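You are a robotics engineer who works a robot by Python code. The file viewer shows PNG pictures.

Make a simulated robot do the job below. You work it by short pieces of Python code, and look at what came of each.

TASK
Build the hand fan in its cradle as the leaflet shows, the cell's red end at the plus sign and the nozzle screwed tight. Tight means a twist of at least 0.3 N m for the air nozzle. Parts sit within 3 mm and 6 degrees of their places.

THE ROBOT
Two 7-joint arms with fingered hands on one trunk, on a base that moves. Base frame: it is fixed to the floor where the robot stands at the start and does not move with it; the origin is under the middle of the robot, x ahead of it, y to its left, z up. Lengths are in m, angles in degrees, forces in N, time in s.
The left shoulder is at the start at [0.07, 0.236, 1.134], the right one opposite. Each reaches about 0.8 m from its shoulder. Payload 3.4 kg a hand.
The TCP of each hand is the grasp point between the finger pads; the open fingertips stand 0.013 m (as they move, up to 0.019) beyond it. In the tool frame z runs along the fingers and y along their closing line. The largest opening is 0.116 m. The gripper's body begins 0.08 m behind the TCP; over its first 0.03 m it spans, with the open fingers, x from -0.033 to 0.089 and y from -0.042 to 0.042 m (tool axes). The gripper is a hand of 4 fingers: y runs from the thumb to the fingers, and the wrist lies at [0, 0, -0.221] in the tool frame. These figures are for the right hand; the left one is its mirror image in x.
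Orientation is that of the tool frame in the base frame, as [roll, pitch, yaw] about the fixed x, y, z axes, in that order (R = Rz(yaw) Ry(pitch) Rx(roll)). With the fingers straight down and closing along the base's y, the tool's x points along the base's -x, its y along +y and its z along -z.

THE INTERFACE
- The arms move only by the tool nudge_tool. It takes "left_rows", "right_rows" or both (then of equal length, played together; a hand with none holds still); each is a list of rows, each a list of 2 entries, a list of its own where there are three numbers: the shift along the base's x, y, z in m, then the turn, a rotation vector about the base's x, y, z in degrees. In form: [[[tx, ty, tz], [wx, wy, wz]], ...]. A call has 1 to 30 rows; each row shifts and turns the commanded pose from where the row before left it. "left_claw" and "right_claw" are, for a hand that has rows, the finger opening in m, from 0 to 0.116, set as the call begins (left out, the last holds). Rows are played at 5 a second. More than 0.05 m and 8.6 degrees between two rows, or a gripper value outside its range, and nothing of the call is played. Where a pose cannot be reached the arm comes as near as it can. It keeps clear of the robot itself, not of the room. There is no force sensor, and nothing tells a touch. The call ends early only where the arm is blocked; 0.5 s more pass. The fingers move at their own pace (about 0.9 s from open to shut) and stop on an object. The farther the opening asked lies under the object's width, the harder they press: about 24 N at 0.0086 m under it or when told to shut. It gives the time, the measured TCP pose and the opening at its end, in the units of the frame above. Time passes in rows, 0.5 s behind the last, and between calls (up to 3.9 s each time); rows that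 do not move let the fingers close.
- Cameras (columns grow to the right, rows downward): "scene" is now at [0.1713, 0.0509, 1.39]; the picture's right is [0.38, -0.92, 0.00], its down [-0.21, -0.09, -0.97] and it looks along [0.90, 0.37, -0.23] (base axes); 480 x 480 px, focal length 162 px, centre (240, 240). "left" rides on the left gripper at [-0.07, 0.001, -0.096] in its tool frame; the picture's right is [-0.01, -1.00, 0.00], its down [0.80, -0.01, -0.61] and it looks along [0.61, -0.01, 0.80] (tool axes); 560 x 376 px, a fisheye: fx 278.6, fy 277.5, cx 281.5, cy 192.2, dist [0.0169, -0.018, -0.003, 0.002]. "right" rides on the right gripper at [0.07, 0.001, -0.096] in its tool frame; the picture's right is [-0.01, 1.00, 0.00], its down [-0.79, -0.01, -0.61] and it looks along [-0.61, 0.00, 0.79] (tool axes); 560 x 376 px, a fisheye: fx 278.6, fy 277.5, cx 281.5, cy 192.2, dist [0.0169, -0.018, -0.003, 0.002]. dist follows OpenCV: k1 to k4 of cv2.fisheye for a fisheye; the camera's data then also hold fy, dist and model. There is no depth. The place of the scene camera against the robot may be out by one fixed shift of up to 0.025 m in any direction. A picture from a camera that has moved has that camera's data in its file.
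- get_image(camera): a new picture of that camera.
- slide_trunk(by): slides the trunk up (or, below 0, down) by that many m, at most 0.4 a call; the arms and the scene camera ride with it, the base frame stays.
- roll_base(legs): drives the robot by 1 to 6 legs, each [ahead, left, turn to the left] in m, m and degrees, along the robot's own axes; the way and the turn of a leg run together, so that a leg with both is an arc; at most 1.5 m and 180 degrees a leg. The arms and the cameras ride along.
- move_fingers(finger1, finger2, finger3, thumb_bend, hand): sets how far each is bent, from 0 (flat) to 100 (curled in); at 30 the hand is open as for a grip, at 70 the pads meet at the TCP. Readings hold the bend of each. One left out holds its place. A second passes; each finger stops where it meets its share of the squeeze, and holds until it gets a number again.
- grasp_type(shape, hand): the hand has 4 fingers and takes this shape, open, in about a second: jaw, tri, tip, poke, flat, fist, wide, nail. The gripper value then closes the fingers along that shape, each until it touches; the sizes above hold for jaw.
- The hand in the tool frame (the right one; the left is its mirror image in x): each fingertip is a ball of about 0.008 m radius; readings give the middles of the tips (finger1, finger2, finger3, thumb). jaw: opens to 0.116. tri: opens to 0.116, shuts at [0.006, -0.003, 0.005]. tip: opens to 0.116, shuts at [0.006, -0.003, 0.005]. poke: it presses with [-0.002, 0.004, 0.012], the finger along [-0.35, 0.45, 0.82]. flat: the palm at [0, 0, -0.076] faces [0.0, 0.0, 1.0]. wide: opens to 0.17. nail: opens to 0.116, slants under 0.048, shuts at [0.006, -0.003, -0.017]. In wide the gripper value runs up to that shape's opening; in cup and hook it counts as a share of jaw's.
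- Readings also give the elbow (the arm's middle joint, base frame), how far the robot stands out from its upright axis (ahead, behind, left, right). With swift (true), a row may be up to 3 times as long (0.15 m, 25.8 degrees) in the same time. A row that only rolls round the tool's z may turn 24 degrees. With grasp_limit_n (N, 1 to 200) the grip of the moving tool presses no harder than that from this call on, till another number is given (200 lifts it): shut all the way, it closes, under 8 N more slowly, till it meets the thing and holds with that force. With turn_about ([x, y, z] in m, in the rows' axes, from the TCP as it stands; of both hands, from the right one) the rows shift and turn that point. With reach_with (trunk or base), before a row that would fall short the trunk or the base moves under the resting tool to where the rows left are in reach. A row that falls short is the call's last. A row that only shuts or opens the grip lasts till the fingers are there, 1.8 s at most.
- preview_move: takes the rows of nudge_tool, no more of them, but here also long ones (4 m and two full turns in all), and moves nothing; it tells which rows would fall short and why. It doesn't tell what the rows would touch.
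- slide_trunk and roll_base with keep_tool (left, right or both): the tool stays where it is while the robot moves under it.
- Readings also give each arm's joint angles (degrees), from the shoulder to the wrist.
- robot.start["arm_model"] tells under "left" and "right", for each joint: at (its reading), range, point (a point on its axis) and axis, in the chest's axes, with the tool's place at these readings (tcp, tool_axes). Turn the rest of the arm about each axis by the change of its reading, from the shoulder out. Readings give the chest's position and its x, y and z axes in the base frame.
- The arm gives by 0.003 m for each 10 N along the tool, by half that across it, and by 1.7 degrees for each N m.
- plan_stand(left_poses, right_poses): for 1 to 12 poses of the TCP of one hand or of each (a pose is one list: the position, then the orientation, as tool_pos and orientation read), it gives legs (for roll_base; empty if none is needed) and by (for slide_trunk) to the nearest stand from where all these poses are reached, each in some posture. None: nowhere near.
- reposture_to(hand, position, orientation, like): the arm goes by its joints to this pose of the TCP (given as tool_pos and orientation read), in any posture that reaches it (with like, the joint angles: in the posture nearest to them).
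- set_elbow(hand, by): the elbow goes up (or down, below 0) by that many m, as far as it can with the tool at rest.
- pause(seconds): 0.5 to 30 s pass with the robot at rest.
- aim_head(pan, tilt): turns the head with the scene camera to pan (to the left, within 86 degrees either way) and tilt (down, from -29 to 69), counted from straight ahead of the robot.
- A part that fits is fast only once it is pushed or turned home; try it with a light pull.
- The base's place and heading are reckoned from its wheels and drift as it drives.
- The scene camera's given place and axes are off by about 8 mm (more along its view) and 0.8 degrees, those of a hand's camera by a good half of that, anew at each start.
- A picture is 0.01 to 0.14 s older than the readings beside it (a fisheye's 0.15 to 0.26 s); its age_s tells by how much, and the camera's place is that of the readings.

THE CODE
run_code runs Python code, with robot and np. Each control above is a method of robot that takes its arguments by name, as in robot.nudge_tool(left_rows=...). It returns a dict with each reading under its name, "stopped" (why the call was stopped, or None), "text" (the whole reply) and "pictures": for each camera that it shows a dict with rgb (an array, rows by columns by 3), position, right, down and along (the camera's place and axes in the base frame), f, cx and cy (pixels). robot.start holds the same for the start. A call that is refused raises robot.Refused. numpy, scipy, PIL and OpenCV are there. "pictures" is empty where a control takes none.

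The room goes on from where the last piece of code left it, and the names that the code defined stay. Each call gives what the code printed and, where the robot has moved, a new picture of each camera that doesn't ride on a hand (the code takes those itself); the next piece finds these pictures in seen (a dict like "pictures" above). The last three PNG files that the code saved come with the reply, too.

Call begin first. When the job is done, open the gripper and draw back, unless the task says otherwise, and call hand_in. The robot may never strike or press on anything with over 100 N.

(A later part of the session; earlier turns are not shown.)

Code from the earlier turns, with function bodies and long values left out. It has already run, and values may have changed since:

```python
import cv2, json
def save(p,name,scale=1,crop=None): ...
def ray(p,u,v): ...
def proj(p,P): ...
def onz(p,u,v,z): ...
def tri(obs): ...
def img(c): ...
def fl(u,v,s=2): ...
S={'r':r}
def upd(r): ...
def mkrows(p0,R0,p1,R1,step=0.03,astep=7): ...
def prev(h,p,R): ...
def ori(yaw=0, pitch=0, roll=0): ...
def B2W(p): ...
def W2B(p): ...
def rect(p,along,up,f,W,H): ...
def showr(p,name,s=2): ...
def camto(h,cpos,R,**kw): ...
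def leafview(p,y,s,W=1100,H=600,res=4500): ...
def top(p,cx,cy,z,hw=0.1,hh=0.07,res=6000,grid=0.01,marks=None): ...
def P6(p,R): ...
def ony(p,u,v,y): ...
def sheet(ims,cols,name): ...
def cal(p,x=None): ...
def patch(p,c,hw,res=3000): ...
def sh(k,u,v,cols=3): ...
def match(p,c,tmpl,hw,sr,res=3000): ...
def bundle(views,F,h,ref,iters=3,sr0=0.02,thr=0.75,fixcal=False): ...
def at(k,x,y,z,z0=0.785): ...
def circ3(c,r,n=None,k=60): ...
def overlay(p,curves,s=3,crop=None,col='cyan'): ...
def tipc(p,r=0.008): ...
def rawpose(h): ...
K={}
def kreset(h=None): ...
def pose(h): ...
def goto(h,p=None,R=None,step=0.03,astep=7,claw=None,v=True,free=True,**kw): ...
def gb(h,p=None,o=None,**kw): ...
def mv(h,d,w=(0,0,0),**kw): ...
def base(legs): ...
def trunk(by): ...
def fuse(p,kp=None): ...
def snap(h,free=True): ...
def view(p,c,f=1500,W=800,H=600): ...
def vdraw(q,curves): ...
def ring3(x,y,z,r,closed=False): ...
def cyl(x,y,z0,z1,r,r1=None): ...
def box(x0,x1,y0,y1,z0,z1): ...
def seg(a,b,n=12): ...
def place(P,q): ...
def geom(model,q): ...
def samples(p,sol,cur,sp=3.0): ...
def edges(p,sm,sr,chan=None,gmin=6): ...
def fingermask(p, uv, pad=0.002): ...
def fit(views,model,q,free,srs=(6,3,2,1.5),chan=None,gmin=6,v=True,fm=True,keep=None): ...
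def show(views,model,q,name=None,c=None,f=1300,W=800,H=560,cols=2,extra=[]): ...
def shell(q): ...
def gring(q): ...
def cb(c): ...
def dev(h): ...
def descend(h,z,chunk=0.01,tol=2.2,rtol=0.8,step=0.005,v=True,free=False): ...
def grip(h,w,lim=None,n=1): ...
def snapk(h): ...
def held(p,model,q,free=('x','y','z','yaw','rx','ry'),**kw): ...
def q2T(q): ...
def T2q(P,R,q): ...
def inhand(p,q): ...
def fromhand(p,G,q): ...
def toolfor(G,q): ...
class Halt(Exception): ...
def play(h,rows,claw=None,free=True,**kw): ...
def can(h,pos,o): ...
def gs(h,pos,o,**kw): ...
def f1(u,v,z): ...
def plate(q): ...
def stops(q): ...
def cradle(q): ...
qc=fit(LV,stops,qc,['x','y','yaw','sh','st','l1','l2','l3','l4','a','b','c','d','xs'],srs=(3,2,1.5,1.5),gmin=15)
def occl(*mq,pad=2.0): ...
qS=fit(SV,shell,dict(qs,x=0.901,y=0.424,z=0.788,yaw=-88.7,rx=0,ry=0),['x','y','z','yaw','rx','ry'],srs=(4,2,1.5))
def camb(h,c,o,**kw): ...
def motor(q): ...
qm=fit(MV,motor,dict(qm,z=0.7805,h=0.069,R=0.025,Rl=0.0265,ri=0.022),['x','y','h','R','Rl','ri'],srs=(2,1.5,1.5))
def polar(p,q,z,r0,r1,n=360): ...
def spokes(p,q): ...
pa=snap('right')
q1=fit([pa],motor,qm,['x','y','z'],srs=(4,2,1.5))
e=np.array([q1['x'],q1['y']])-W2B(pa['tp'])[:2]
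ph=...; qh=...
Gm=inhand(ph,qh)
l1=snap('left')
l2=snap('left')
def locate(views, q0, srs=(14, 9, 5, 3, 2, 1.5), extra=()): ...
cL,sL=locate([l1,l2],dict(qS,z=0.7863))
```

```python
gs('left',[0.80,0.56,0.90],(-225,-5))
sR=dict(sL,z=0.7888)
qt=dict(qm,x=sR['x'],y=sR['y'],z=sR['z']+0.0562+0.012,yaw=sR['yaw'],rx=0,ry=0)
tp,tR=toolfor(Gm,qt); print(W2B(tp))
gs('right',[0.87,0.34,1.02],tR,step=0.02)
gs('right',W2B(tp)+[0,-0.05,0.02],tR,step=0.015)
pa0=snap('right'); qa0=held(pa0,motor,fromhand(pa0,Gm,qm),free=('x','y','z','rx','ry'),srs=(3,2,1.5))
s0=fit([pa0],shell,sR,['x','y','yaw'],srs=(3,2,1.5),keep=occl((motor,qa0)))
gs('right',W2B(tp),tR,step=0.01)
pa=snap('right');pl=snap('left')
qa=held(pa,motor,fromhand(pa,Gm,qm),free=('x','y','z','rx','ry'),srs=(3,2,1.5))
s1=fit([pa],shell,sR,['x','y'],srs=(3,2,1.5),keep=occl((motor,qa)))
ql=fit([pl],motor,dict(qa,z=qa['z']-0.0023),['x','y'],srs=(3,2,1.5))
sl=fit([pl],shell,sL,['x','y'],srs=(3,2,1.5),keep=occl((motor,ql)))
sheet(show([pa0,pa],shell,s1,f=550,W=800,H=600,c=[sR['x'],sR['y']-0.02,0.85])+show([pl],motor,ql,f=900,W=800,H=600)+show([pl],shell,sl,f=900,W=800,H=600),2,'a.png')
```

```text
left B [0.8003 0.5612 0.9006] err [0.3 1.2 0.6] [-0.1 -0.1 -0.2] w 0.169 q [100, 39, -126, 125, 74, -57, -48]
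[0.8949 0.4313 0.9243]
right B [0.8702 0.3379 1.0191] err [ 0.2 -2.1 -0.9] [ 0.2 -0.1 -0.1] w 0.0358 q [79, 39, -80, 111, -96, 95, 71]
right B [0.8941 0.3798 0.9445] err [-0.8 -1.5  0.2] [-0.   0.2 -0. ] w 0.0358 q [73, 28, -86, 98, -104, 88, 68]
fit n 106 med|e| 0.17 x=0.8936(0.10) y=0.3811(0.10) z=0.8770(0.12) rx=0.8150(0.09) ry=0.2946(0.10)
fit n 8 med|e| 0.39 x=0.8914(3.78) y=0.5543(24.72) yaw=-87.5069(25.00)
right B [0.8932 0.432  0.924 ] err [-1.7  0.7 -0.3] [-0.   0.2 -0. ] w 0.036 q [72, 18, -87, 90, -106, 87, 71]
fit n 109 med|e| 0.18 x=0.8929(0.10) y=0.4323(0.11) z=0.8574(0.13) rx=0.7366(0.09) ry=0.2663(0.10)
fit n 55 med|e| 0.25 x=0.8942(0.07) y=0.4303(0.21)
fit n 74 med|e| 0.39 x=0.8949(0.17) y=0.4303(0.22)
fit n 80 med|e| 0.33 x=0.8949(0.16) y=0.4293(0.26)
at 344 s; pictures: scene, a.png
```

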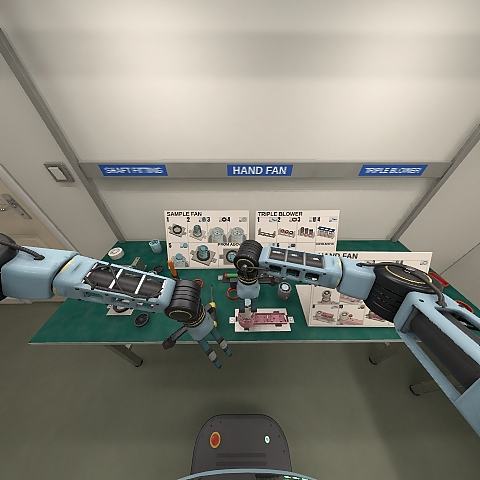

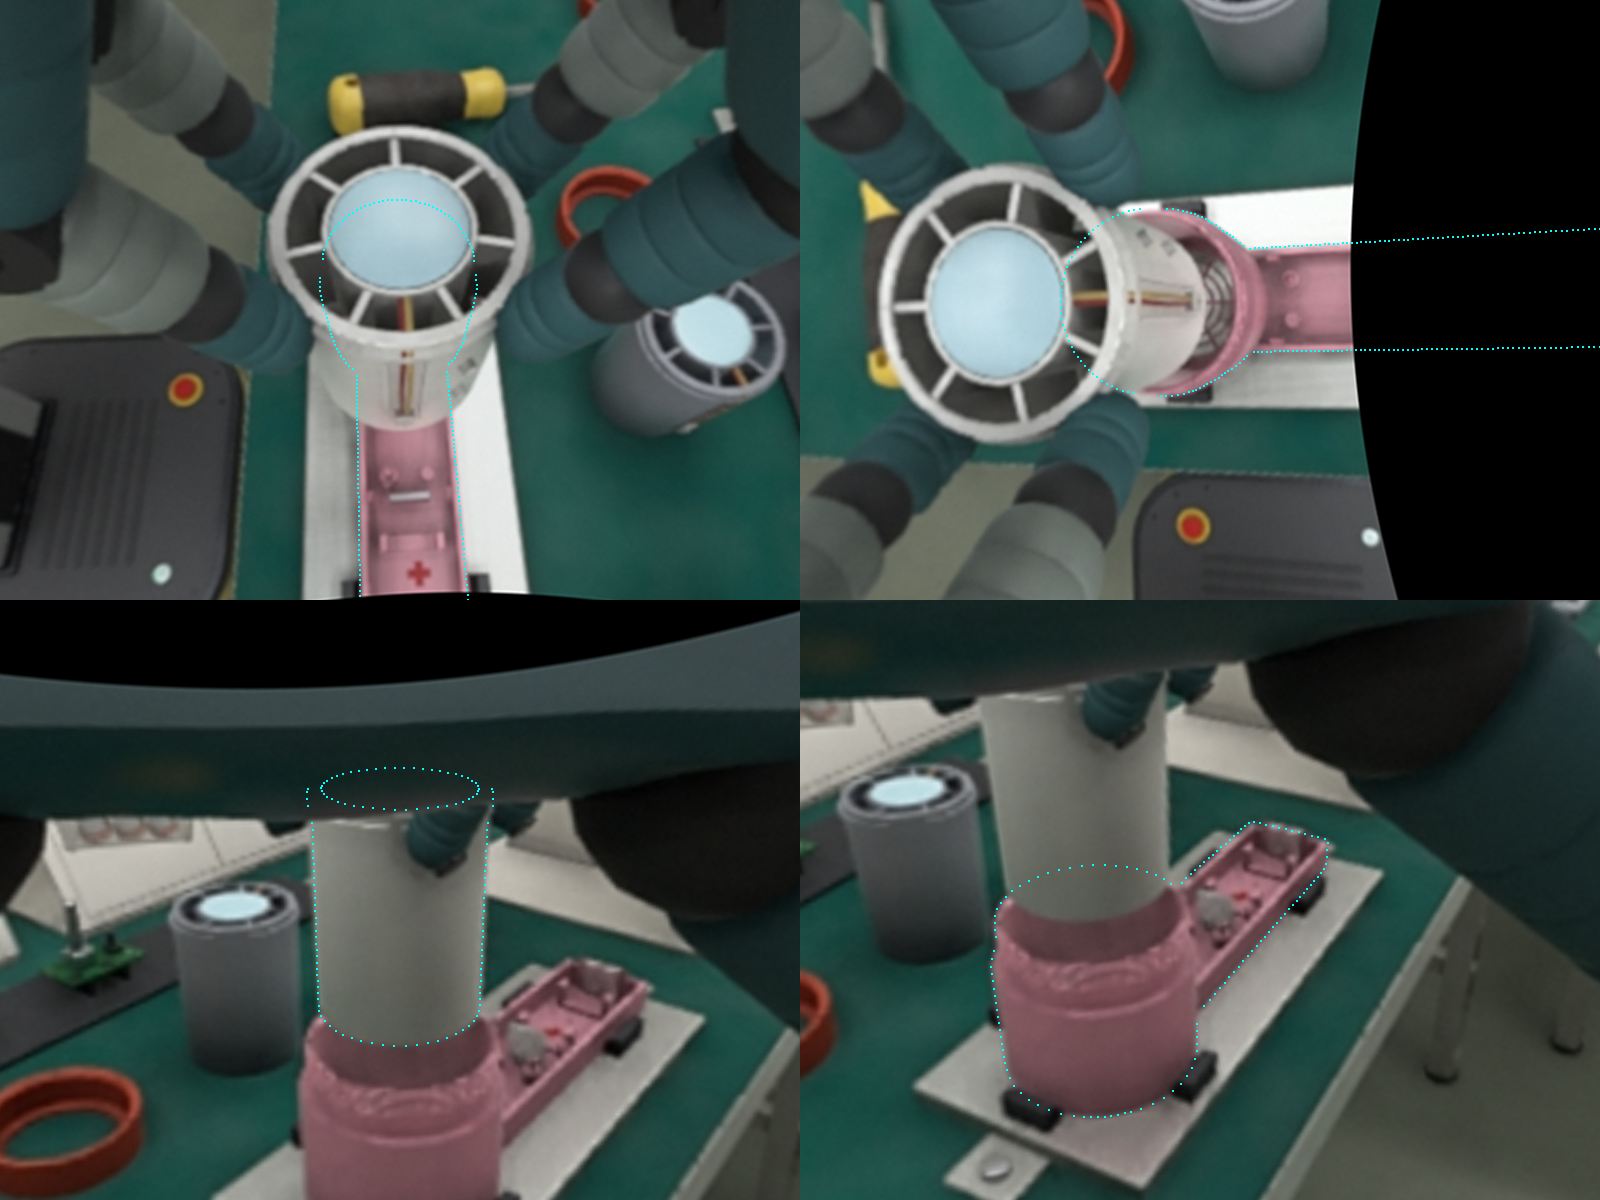

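```python
mv('right',[0.7,-1.0,0],(-0.4,-0.3,0))
zb=K['right']['p'][2]-0.0673
def chk():
    pa=snap('right',False); qa=held(pa,motor,fromhand(pa,Gm,qm),free=('x','y','z','rx','ry'),srs=(3,2,1.5),v=False,keep=lambda p,uv,P:P[:,2]>0.848)
    s1=fit([pa],shell,sR,['x','y'],srs=(3,2,1.5),keep=occl((motor,qa)),v=False)
    print('motor',[round(qa[k],4) for k in('x','y','z','rx','ry')],'shell',round(s1['x'],4),round(s1['y'],4)); return pa,qa,s1
ok=descend('right',0.9243-0.018,chunk=0.006,step=0.003)
pa,qa,s1=chk()
if ok: ok=descend('right',0.9243-0.058,chunk=0.01,step=0.004)
pa,qa,s1=chk(); pl=snap('left')
sheet(show([pa],motor,qa,f=550,W=800,H=600)+show([pl],shell,sl,f=900,W=800,H=600),2,'a.png')
```

```text
right B [0.8962 0.4309 0.9237] err [ 1.1  0.4 -0.5] [-0.1 -0.1 -0. ] w 0.0362 q [72, 18, -88, 90, -106, 87, 71]
  z 0.9181 dev [ 0.1  1.3 -0.4] [-0.  -0.1 -0. ] w 0.0361
  z 0.9121 dev [-1.5  0.4  0.2] [-0.  -0.1 -0. ] w 0.0361
  z 0.9063 dev [-1.2  1.1 -0.9] [-0.  -0.1 -0. ] w 0.0361
motor [np.float64(0.8942), np.float64(0.4321), np.float64(0.8381), np.float64(0.4842), np.float64(-0.4499)] shell 0.8945 0.4307
  z 0.8963 dev [0.1 1.  0.1] [-0.  -0.1 -0. ] w 0.0361
  z 0.8863 dev [-1.2 -0.1  1. ] [-0.  -0.1 -0. ] w 0.0358
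  z 0.8763 dev [-1.1  0.9  0.2] [-0.  -0.1 -0. ] w 0.0362
  z 0.8663 dev [-1.3  0.9  1.5] [-0.  -0.1 -0. ] w 0.0362
motor [np.float64(0.8939), np.float64(0.431), np.float64(0.8003), np.float64(0.16), np.float64(-0.5187)] shell 0.8942 0.4306
at 354 s; pictures: scene, a.png
```

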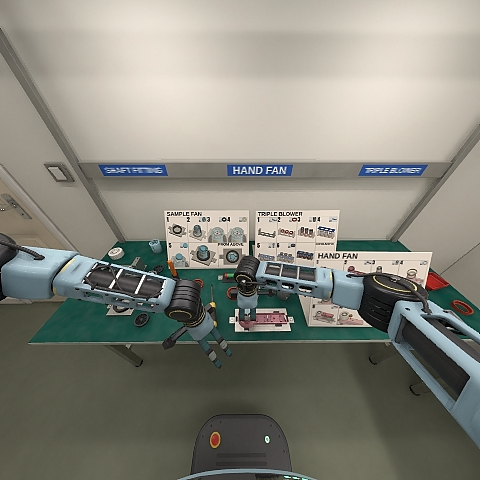

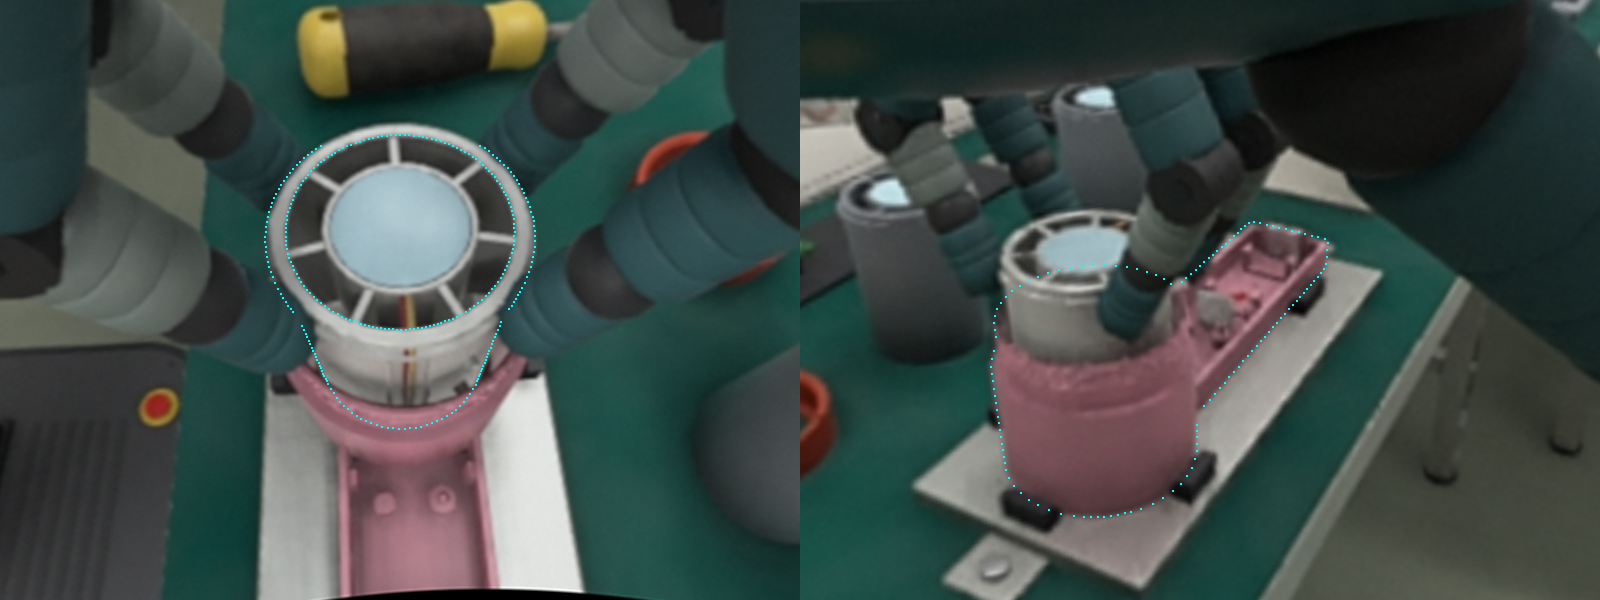

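```python
def lz(model,q,keep=None,free=('x','y','z')):
    pl=snap('left'); return pl,fit([pl],model,q,list(free),srs=(4,2,1.5),v=False,keep=keep)
def mtop(q): return [],[ring3(0,0,q['h'],0.0135,True),ring3(0,0,q['h'],q['ri'],True)]
def flow(p0,p1,c,hw=0.015):
    # vertical shift (mm) of the patch round point c between two pictures of a resting camera
    v0=view(p0,c,1500,int(hw*2/np.linalg.norm(B2W(c)-p0['position'])*1500)+40,int(hw*2/np.linalg.norm(B2W(c)-p0['position'])*1500)+40)
    q=dict(p0,rgb=p1['rgb']); v1=view(q,c,1500,v0['rgb'].shape[1],v0['rgb'].shape[0])
    T=v0['rgb'][20:-20,20:-20].astype(np.float32); m=cv2.matchTemplate(v1['rgb'].astype(np.float32),T,cv2.TM_CCOEFF_NORMED)
    j,i=np.unravel_index(m.argmax(),m.shape); j=min(max(j,1),39); i=min(max(i,1),39)
    di=0.5*(m[j,i-1]-m[j,i+1])/(m[j,i-1]-2*m[j,i]+m[j,i+1]); dj=0.5*(m[j-1,i]-m[j+1,i])/(m[j-1,i]-2*m[j,i]+m[j+1,i])
    s=np.linalg.norm(B2W(c)-p0['position'])/1500*1000
    return round((i+di-20)*s,2),round((j+dj-20)*s/abs(v0['down'][2]),2),round(float(m.max()),2)
prevp=pl
for z in [0.8643,0.8623,0.8608,0.8593,0.8578,0.8563]:
    ok=descend('right',z,step=0.002,tol=2.8)
    pl=snap('left'); print(z,flow(prevp,pl,[0.8946,0.4305,z-0.001],0.012)); prevp=pl
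    if not ok: break
pa,qa,s1=chk()
sheet(show([pa],motor,qa,f=550,W=800,H=600)+show([pl],shell,sl,f=900,W=800,H=600),2,'a.png')
```

```text
z 0.8643 dev [-2.8  0.2 -0.3] [-0.  -0.1 -0. ] w 0.0362
0.8643 (np.float64(-0.09), np.float64(2.42), 0.98)
  z 0.8623 dev [0.3 0.2 0.5] [-0.  -0.1 -0. ] w 0.0362
0.8623 (np.float64(0.04), np.float64(2.16), 0.98)
  z 0.8608 dev [-0.4  0.1  1.5] [-0.  -0.1 -0. ] w 0.0362
0.8608 (np.float64(0.03), np.float64(1.29), 0.98)
  z 0.8593 dev [-0.2  1.5 -0.2] [-0.  -0.1 -0. ] w 0.0362
0.8593 (np.float64(-1.12), np.float64(1.54), 0.98)
  z 0.8578 dev [-1.3  1.3  0.2] [ 0.1 -0.1 -0. ] w 0.0362
0.8578 (np.float64(0.68), np.float64(1.28), 0.99)
  z 0.8563 dev [-0.9  1.4  1.2] [ 0.1 -0.1 -0. ] w 0.0363
0.8563 (np.float64(-0.39), np.float64(0.21), 0.99)
motor [np.float64(0.8945), np.float64(0.4325), np.float64(0.7902), np.float64(0.7228), np.float64(-0.3793)] shell 0.8942 0.4317
at 363 s; pictures: scene, a.png
```

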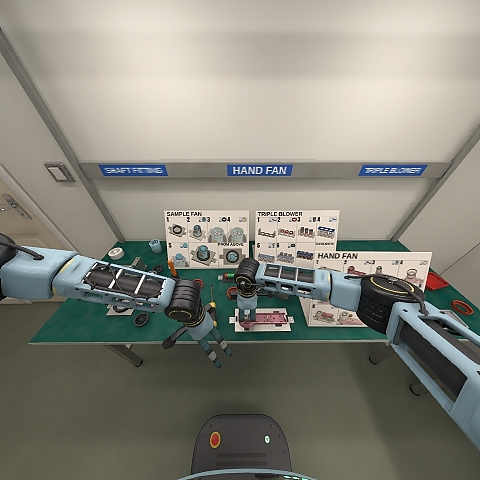

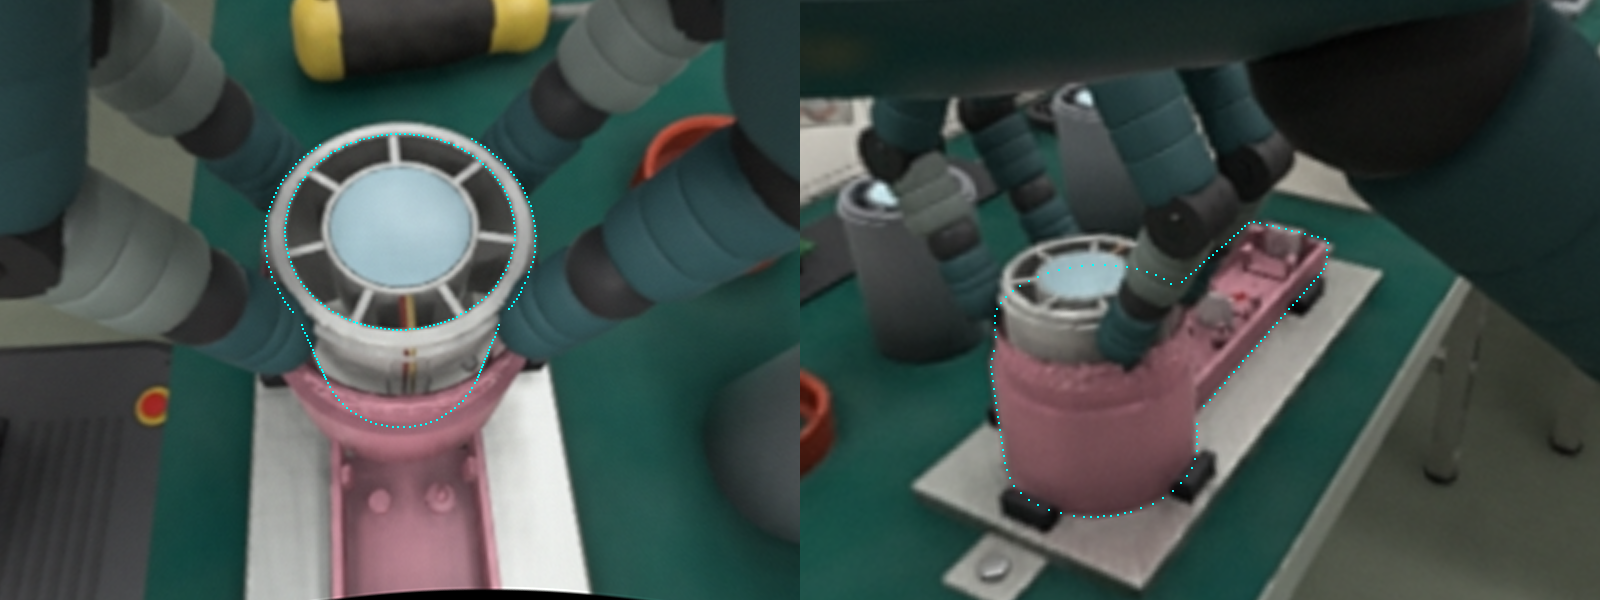

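```python
mv('right',[0,0,1.0],free=False)
p0=snap('left')
grip('right',0.062,n=2)
p1=snap('left'); print('drop',flow(p0,p1,[0.8946,0.4305,0.857],0.012))
mv('right',[0,0,35],step=0.006)
pa=snap('right')
gs('left',[0.80,0.64,0.98],(-200,-5))
gb('right',None,None,claw=0.116)
AV=[pa]
for pos,o in [([0.90,0.41,0.90],(135,0)),([0.90,0.43,0.90],(45,-10)),([0.90,0.43,0.90],(0,-5))]:
    if not can('right',pos,o): continue
    gb('right',pos,o); AV.append(snap('right'))
def mhead(q): return [cyl(0,0,q['h']-0.004,q['h']-0.001,q['Rl'])],[ring3(0,0,q['h'],q['ri'],True)]
qM=fit(AV,mhead,dict(qm,x=sR['x'],y=sR['y'],z=0.7905),['x','y','z'],srs=(3,2,1.5))
sA=fit(AV,shell,sR,['x','y','z','yaw'],srs=(3,2,1.5),keep=occl((motor,qM)))
print([spokes(p,qM) for p in AV])
show(AV,mhead,qM,'a.png',f=600,W=700,H=500)
```

```text
right B [0.8944 0.4317 0.8577] err [-1.   1.1  0.4] [ 0.1 -0.1 -0. ] w 0.0361 q [67, 16, -92, 83, -111, 80, 69]
grip 0.0612 [[0.0192, 0.0395, 0.0045], [-0.0199, 0.0386, 0.0039], [-0.0189, -0.0394, 0.0033], [0.0197, -0.039, 0.0041]] dev [0.2 0.2 0.7] [-0.  -0.1 -0. ]
drop (np.float64(0.22), np.float64(-0.1), 0.94)
right B [0.8959 0.4309 0.8913] err [ 0.5  0.3 -1. ] [-0.  -0.1 -0. ] w 0.0612 q [69, 17, -89, 87, -109, 83, 70]
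left B [0.8023 0.6405 0.9768] err [ 2.3  0.5 -3.2] [0.1 0.1 0.2] w 0.169 q [108, 61, -121, 134, 81, -69, -38]
right B [0.8953 0.431  0.8927] err [-0.2  0.3  0.6] [-0. -0. -0.] w 0.1161 q [69, 17, -90, 87, -109, 83, 70]
right B [0.8983 0.41   0.8994] err [-1.7 -0.  -0.6] [0.3 0.1 0.3] w 0.1161 q [72, 22, -92, 90, -106, 81, 26]
right B [0.8989 0.429  0.9001] err [-1.1 -1.   0.1] [-0.2  0.4 -0.1] w 0.1161 q [69, 9, -86, 74, -106, 93, 111]
right B [0.9    0.43   0.9002] err [0.  0.  0.2] [-0.  -0.4  0. ] w 0.1161 q [64, 15, -81, 82, -110, 89, 156]
fit n 553 med|e| 0.5 x=0.8950(0.04) y=0.4309(0.04) z=0.7901(0.08)
fit n 421 med|e| 0.34 x=0.8946(0.05) y=0.4302(0.10) z=0.7871(0.13) yaw=-87.9496(0.04)
[(np.float64(40.527559714674034), np.int64(271)), (np.float64(40.55357228636518), np.int64(274)), (np.float64(41.062395119639284), np.int64(271)), (np.float64(40.90861726095234), np.int64(273))]
at 379 s; pictures: scene, a.png
```

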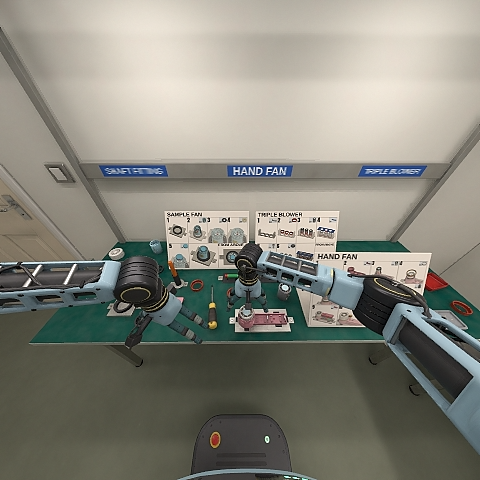

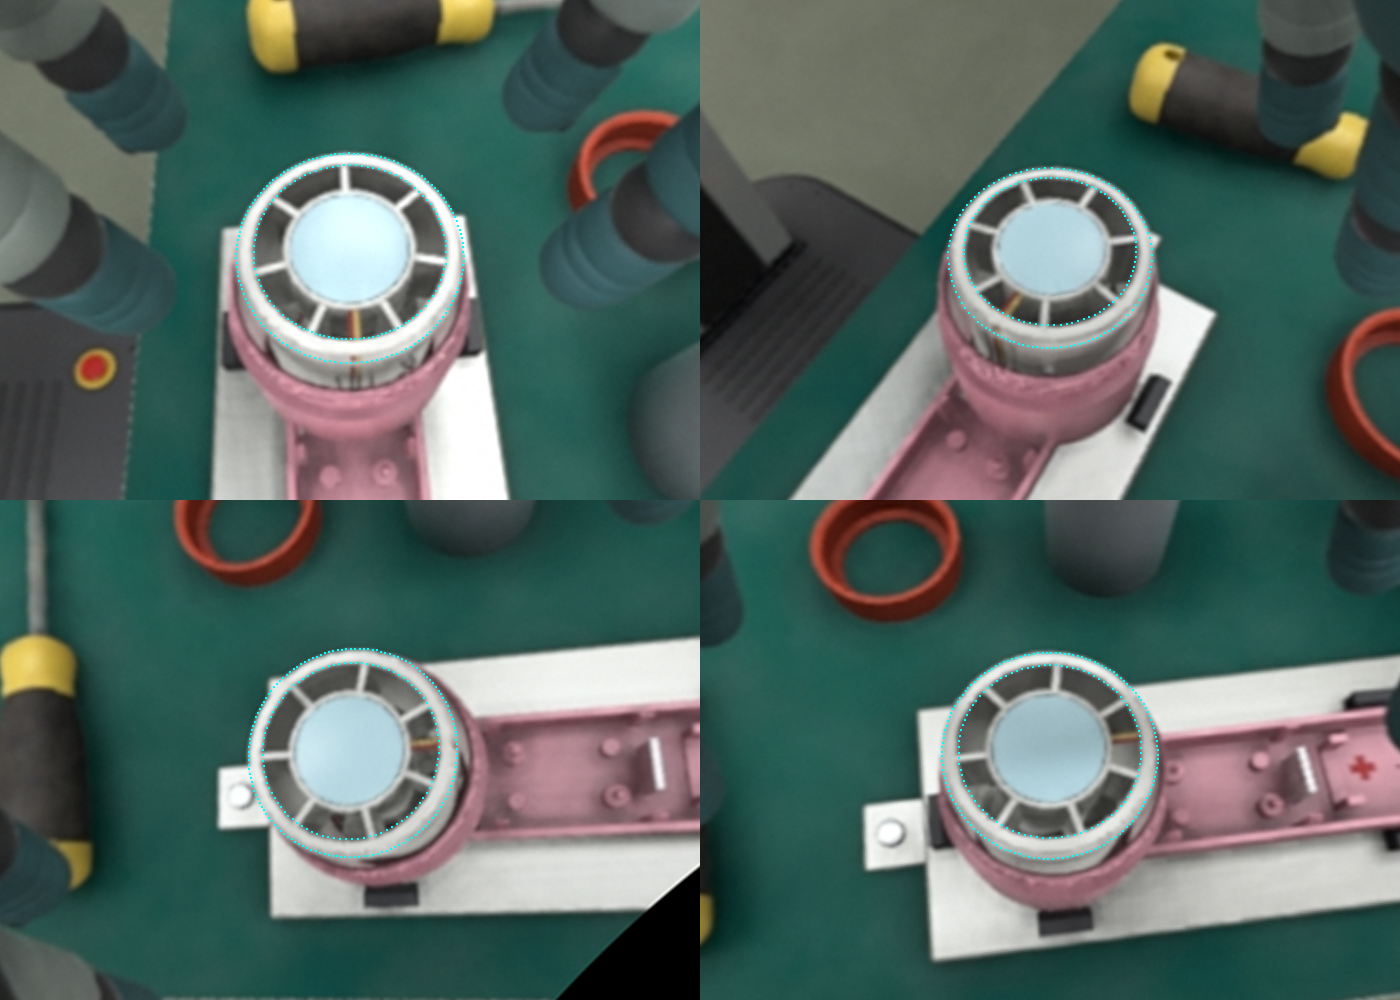

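```python
gs('right',[0.88,0.40,0.97],(20,0))
gs('right',[0.80,0.20,1.15],(30,0))
gs('left',[0.76,0.82,1.20],(-180,-15))
base([[0,-0.57,-0.8]])
print(W2B(pose('right')[0]),W2B(pose('left')[0]))
base([[0.24,0,0]])
print(W2B(pose('right')[0]),W2B(pose('left')[0]))
p=snap('right'); showr(p,'a.png')
```

```text
right B [0.8788 0.4014 0.9702] err [-1.2  1.4  0.2] [ 0.2  0.2 -0.1] w 0.1161 q [70, 25, -79, 101, -107, 95, 144]
right B [0.8007 0.1996 1.1509] err [ 0.7 -0.4  0.9] [-0.1  0.   0.2] w 0.1161 q [87, 69, -62, 129, -74, 109, 123]
left B [0.756  0.818  1.2007] err [-4.  -2.   0.7] [-0.3 -0.1 -0.3] w 0.169 q [135, 100, -94, 132, 104, -112, -56]
base [ 0.4612 -0.1289  0.    ] 7.9 stands [0.407, 0.263, 0.574, 0.552]
[ 0.8142 -0.3665  1.1499] [0.7749 0.2515 1.2002]
base [ 0.7041 -0.128   0.    ] 8.4 stands [0.407, 0.263, 0.574, 0.552]
[ 1.0591 -0.3619  1.1495] [1.0161 0.2573 1.2003]
at 394 s; pictures: scene, a.png
```

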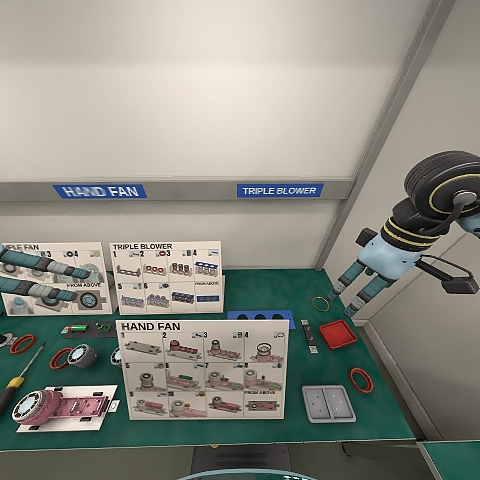

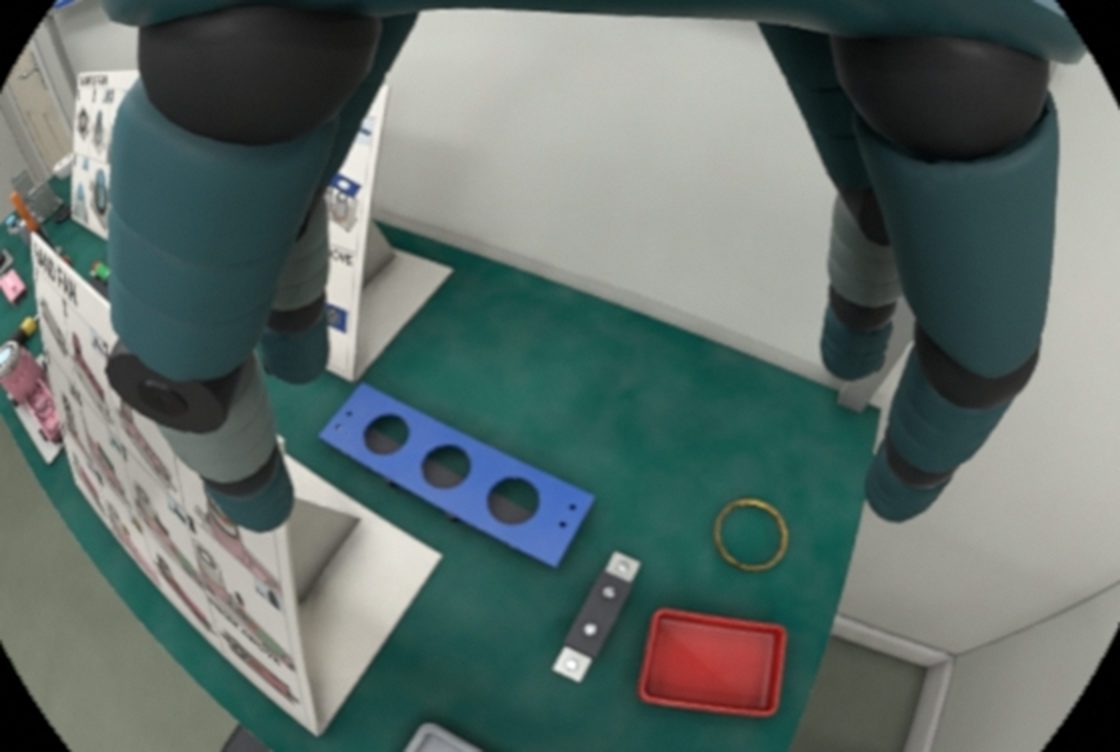

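```python
r0=W2B(onz(p,*fl(751,535),0.784)); print(r0)
gs('right',[1.13,-0.42,1.0],(20,0))
RV=[]
for pos,o in [([r0[0]-0.06,r0[1],0.85],(0,10)),([r0[0],r0[1],0.83],(0,0)),([r0[0]+0.01,r0[1],0.83],(45,0)),([r0[0]+0.01,r0[1]-0.03,0.84],(90,0)),([r0[0],r0[1]+0.02,0.84],(90,-15))]:
    if not can('right',pos,o): continue
    gb('right',pos,o); RV.append(snap('right'))
gold=lambda im: im[...,0]-0.5*im[...,1]-0.5*im[...,2]
def rtop(q): return [],[ring3(0,0,q['h'],q['R'],True)]
qr=fit(RV,gring,dict(x=r0[0],y=r0[1],z=0.7805,h=0.005,R=0.0335),['x','y'],srs=(10,5,3),chan=gold,gmin=4)
qr=fit(RV,gring,qr,['x','y','z','h','R'],srs=(2,1.5,1.5),chan=gold,gmin=4)
def bright(p,g=0.6):
    q=dict(p); q['rgb']=(255*(np.asarray(p['rgb'])/255.)**g).astype(np.uint8); return q
sheet([view(bright(p),[qr['x'],qr['y'],0.783],1300,800,600)['rgb'] for p in RV[:4]],2,'a.png')
show(RV[:4],gring,qr,'b.png',f=1300,W=800,H=600)
```

```text
[ 1.227  -0.4555  0.784 ]
right B [ 1.1289 -0.4204  0.9986] err [-1.1 -0.4 -1.4] [0.2 0.1 0.3] w 0.1161 q [69, 73, -72, 116, -96, 90, 113]
right B [ 1.1676 -0.4549  0.8508] err [0.5 0.6 0.8] [ 0.1 -0.  -0.2] w 0.1161 q [57, 70, -84, 103, -113, 60, 130]
right B [ 1.2269 -0.4556  0.8309] err [-0.1 -0.1  0.9] [-0.  -0.2 -0.1] w 0.1161 q [61, 51, -82, 74, -103, 70, 115]
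right B [ 1.2365 -0.4559  0.8315] err [-0.6 -0.4  1.5] [ 0.1 -0.3 -0.1] w 0.1161 q [62, 49, -83, 70, -102, 70, 68]
right B [ 1.2362 -0.484   0.8408] err [-0.8  1.6  0.8] [0.1 0.1 0.2] w 0.1161 q [63, 52, -83, 69, -100, 70, 19]
right B [ 1.228  -0.4361  0.841 ] err [ 1.  -0.6  1. ] [ 0.  -0.4  0.1] w 0.1161 q [67, 45, -92, 78, -114, 78, 40]
fit n 441 med|e| 0.81 x=1.2274(0.04) y=-0.4534(0.04)
fit n 454 med|e| 0.49 x=1.2269(0.05) y=-0.4535(0.05) z=0.7816(0.29) h=0.0051(0.36) R=0.0337(0.06)
at 406 s; pictures: scene, a.png, b.png
```

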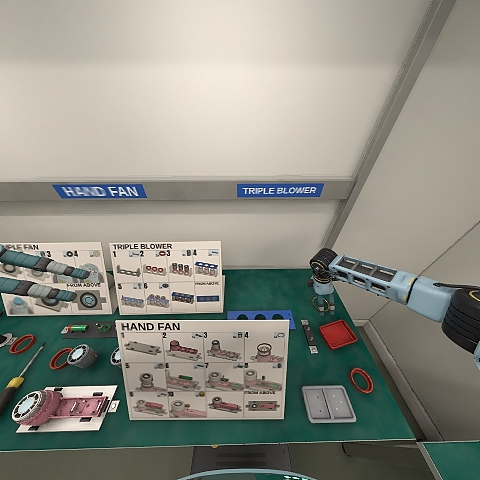

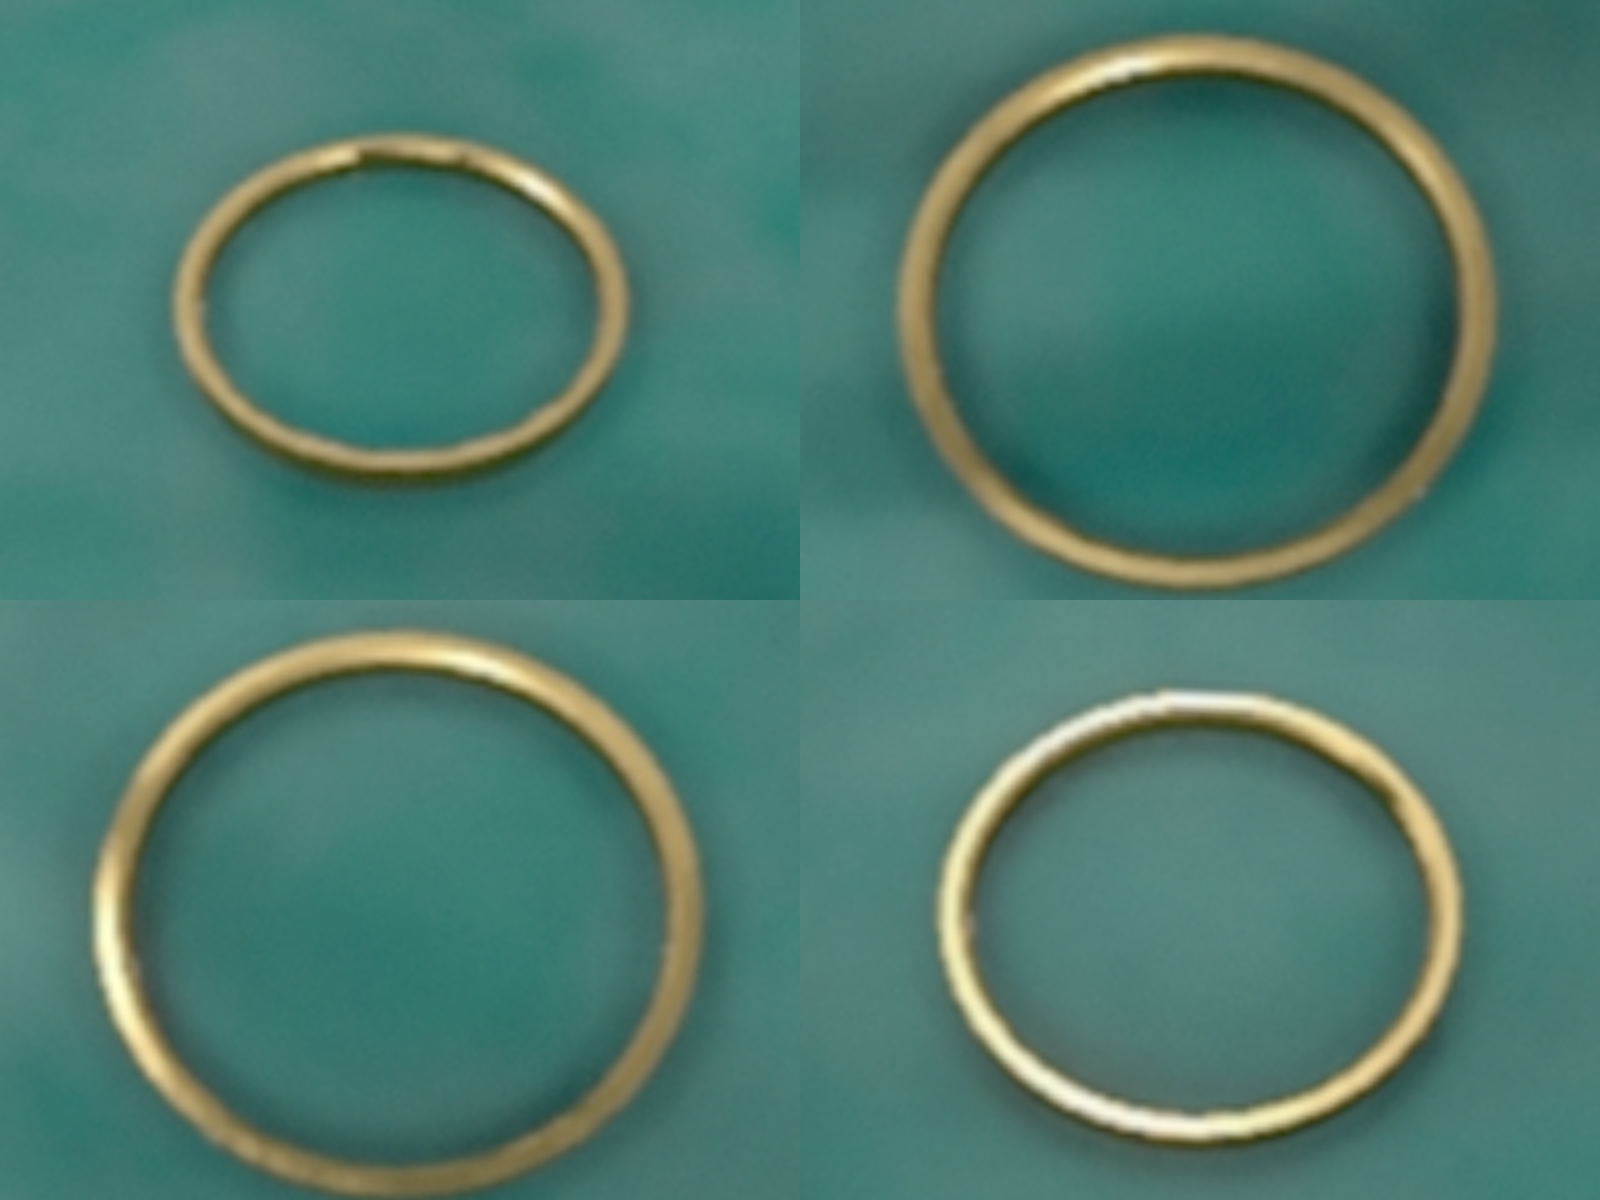

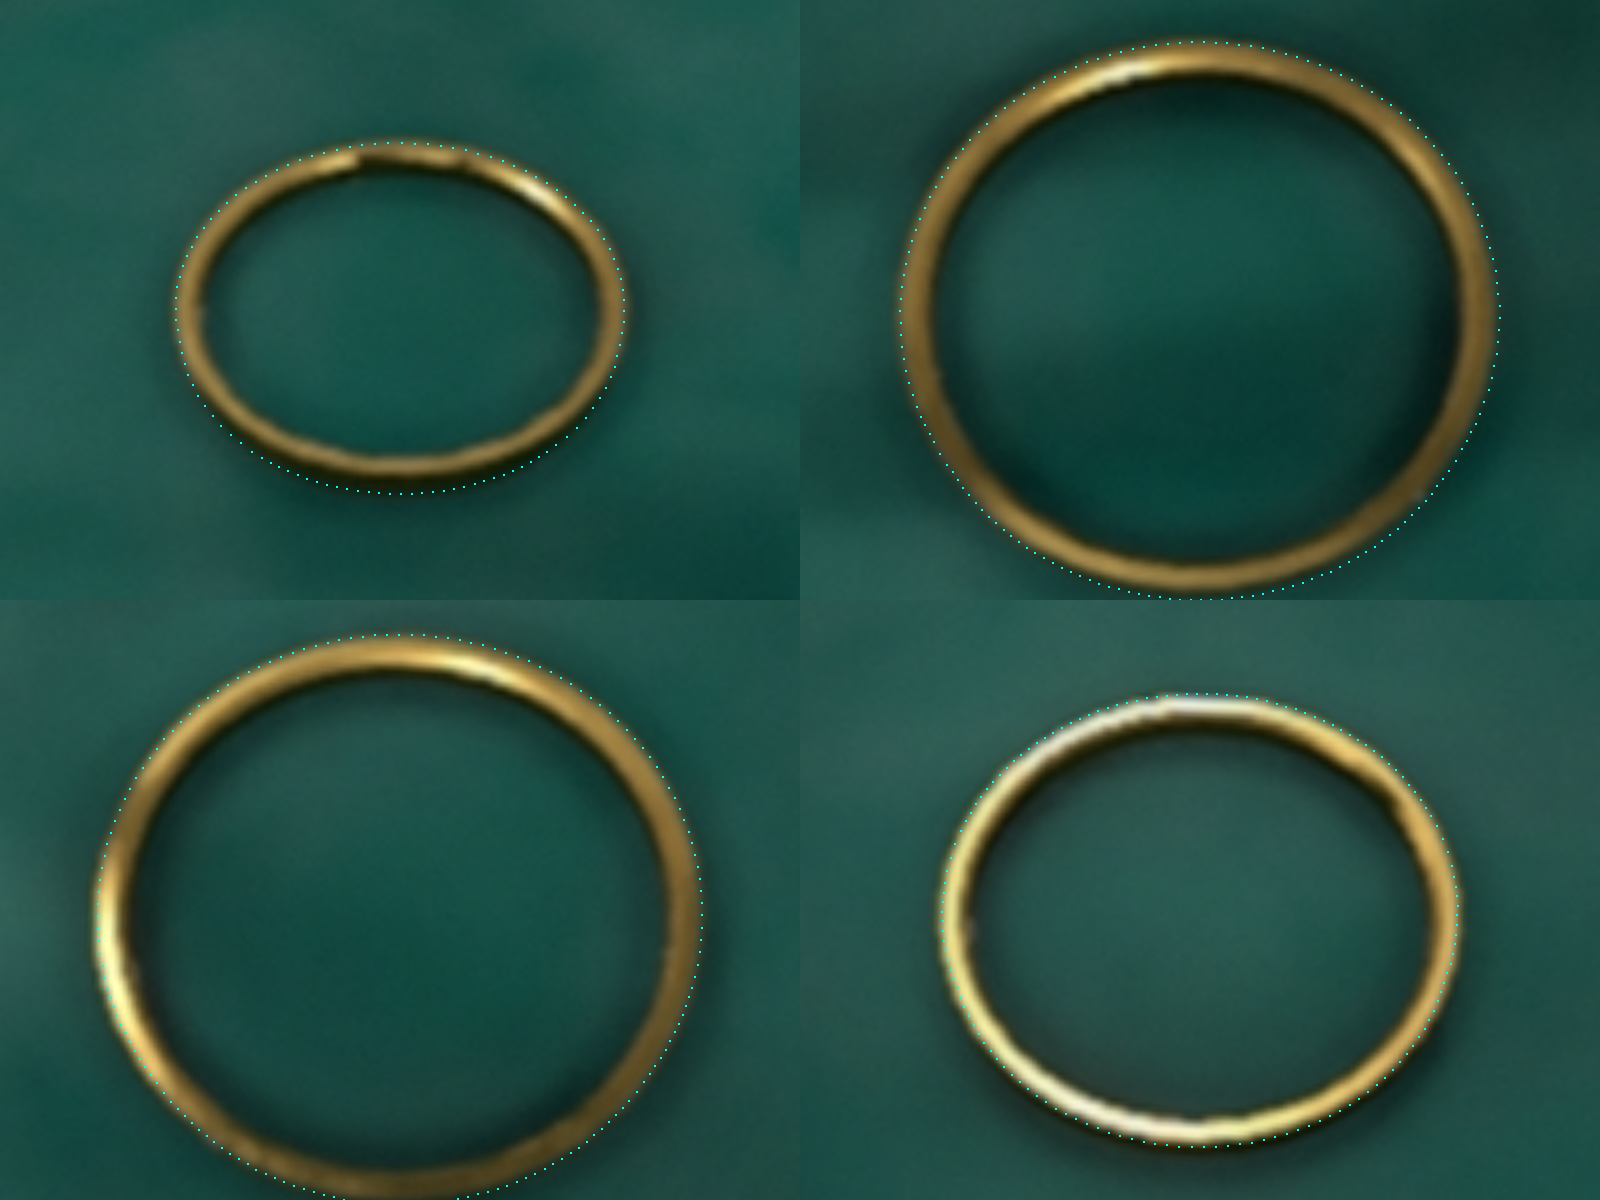

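```python
gs('right',[qr['x'],qr['y'],0.83],(45,0),claw=0.072)
gs('right',[qr['x'],qr['y'],0.812],(45,0),step=0.006)
pa=snap('right')
q1=fit([pa],gring,qr,['x','y','z'],srs=(4,2,1.5),chan=gold,gmin=4)
e=np.array([q1['x'],q1['y']])-W2B(pa['tp'])[:2]; print('off',e*1000)
assert np.linalg.norm(e)<0.003
mv('right',[e[0]*700,e[1]*700,0])
descend('right',0.798,chunk=0.007)
for z in [0.796,0.795,0.794,0.793,0.792]:
    descend('right',z,v=False)
    p=snapk('right'); q=fit([p],gring,qr,['x','y','z'],srs=(3,1.5),v=False,chan=gold,gmin=4)
    print(z,'ring z %.4f x %.4f y %.4f'%(q['z'],q['x'],q['y']),*[x.round(1) for x in dev('right')],p['tips'][:,2],p['tips'][:,1])
show([p],gring,q,'a.png',f=600,W=800,H=600,cols=1)
```

```text
right B [ 1.2256 -0.4547  0.8297] err [-1.3 -1.2 -0.3] [0.  0.  0.1] w 0.0719 q [60, 51, -82, 74, -103, 70, 70]
right B [ 1.2262 -0.4522  0.8114] err [-0.7  1.3 -0.6] [0.  0.  0.1] w 0.072 q [59, 49, -82, 71, -104, 68, 69]
fit n 111 med|e| 0.21 x=1.2277(0.06) y=-0.4541(0.06) z=0.7809(0.12)
off [ 1.2267 -1.3964]
right B [ 1.2279 -0.4528  0.8115] err [ 0.3  1.3 -0.4] [0.  0.  0.1] w 0.072 q [59, 49, -82, 71, -104, 68, 69]
  z 0.8048 dev [-1.3  1.7 -0.5] [-0.1  0.1  0. ] w 0.072
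  z 0.7980 dev [-0.2  0.2 -0.4] [0. 0. 0.] w 0.072
0.796 ring z 0.7812 x 1.2278 y -0.4542 [-1.9  0.4  0.6] [0. 0. 0.] [0.0048 0.0053 0.0055 0.0051] [ 0.0443  0.0437 -0.0438 -0.0435]
0.795 ring z 0.7819 x 1.2277 y -0.4545 [-2.2 -0.4 -1.6] [0. 0. 0.] [0.0048 0.0053 0.0055 0.0051] [ 0.0443  0.0437 -0.0438 -0.0435]
0.794 ring z 0.7815 x 1.2277 y -0.4546 [-0.5  0.5 -0.8] [0. 0. 0.] [0.0048 0.0053 0.0055 0.0051] [ 0.0443  0.0437 -0.0438 -0.0435]
0.793 ring z 0.7810 x 1.2278 y -0.4549 [-0.8  1.   1.6] [0. 0. 0.] [0.0048 0.0053 0.0055 0.0051] [ 0.0443  0.0437 -0.0438 -0.0435]
0.792 ring z 0.7802 x 1.2273 y -0.4551 [0.2 1.  1.6] [0. 0. 0.] [0.0048 0.0053 0.0055 0.0051] [ 0.0443  0.0437 -0.0438 -0.0435]
at 417 s; pictures: scene, a.png
```

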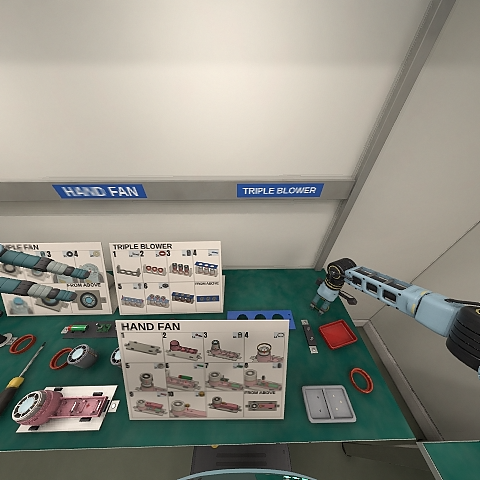

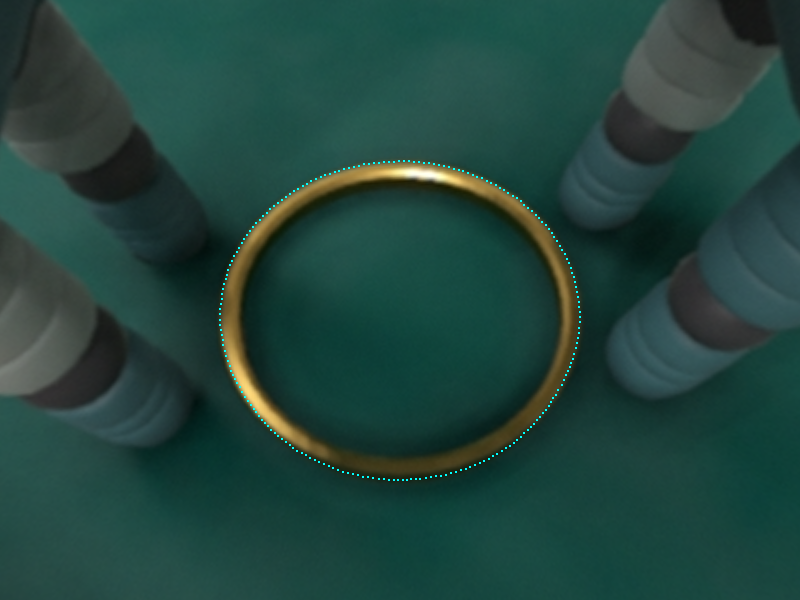

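```python
mv('right',[0,0,1.2],free=False)
grip('right',0.0,lim=8,n=4)
pg=snap('right'); qg=held(pg,gring,q,free=('x','y','z'),srs=(3,2,1.5),chan=gold,gmin=4)
mv('right',[0,0,10],step=0.002)
ph=snap('right'); qh=held(ph,gring,dict(qg,z=qg['z']+0.01),free=('x','y','z','rx','ry'),srs=(3,2,1.5),chan=gold,gmin=4)
sheet(show([pg],gring,qg,f=600,W=800,H=600)+show([ph],gring,qh,f=600,W=800,H=600),2,'a.png')
print(S['r']['right_gripper_width'],ph['tips'])
```

```text
right B [ 1.2268 -0.4544  0.7936] err [-0.9 -0.5  0.4] [0. 0. 0.] w 0.0723 q [57, 47, -82, 67, -104, 66, 68]
grip 0.0413 [[0.0201, 0.0291, 0.004], [-0.0188, 0.029, 0.0034], [-0.0197, -0.0272, 0.0042], [0.0187, -0.0271, 0.0042]] dev [0.6 0.9 3.9] [ 0.  -0.1  0. ]
fit n 70 med|e| 0.43 x=1.2286(0.13) y=-0.4512(0.11) z=0.7751(0.23)
right B [ 1.2266 -0.4541  0.8036] err [-1.  -0.2  0.4] [0. 0. 0.] w 0.0399 q [58, 48, -82, 69, -104, 67, 68]
fit n 67 med|e| 0.23 x=1.2262(0.12) y=-0.4516(0.10) z=0.7868(0.27) rx=-1.1479(0.43) ry=0.7612(0.45)
0.0399 [[ 0.0201  0.0291  0.004 ]
 [-0.0193  0.0297  0.0037]
 [-0.0197 -0.0272  0.0042]
 [ 0.0192 -0.0262  0.0043]]
at 422 s; pictures: scene, a.png
```

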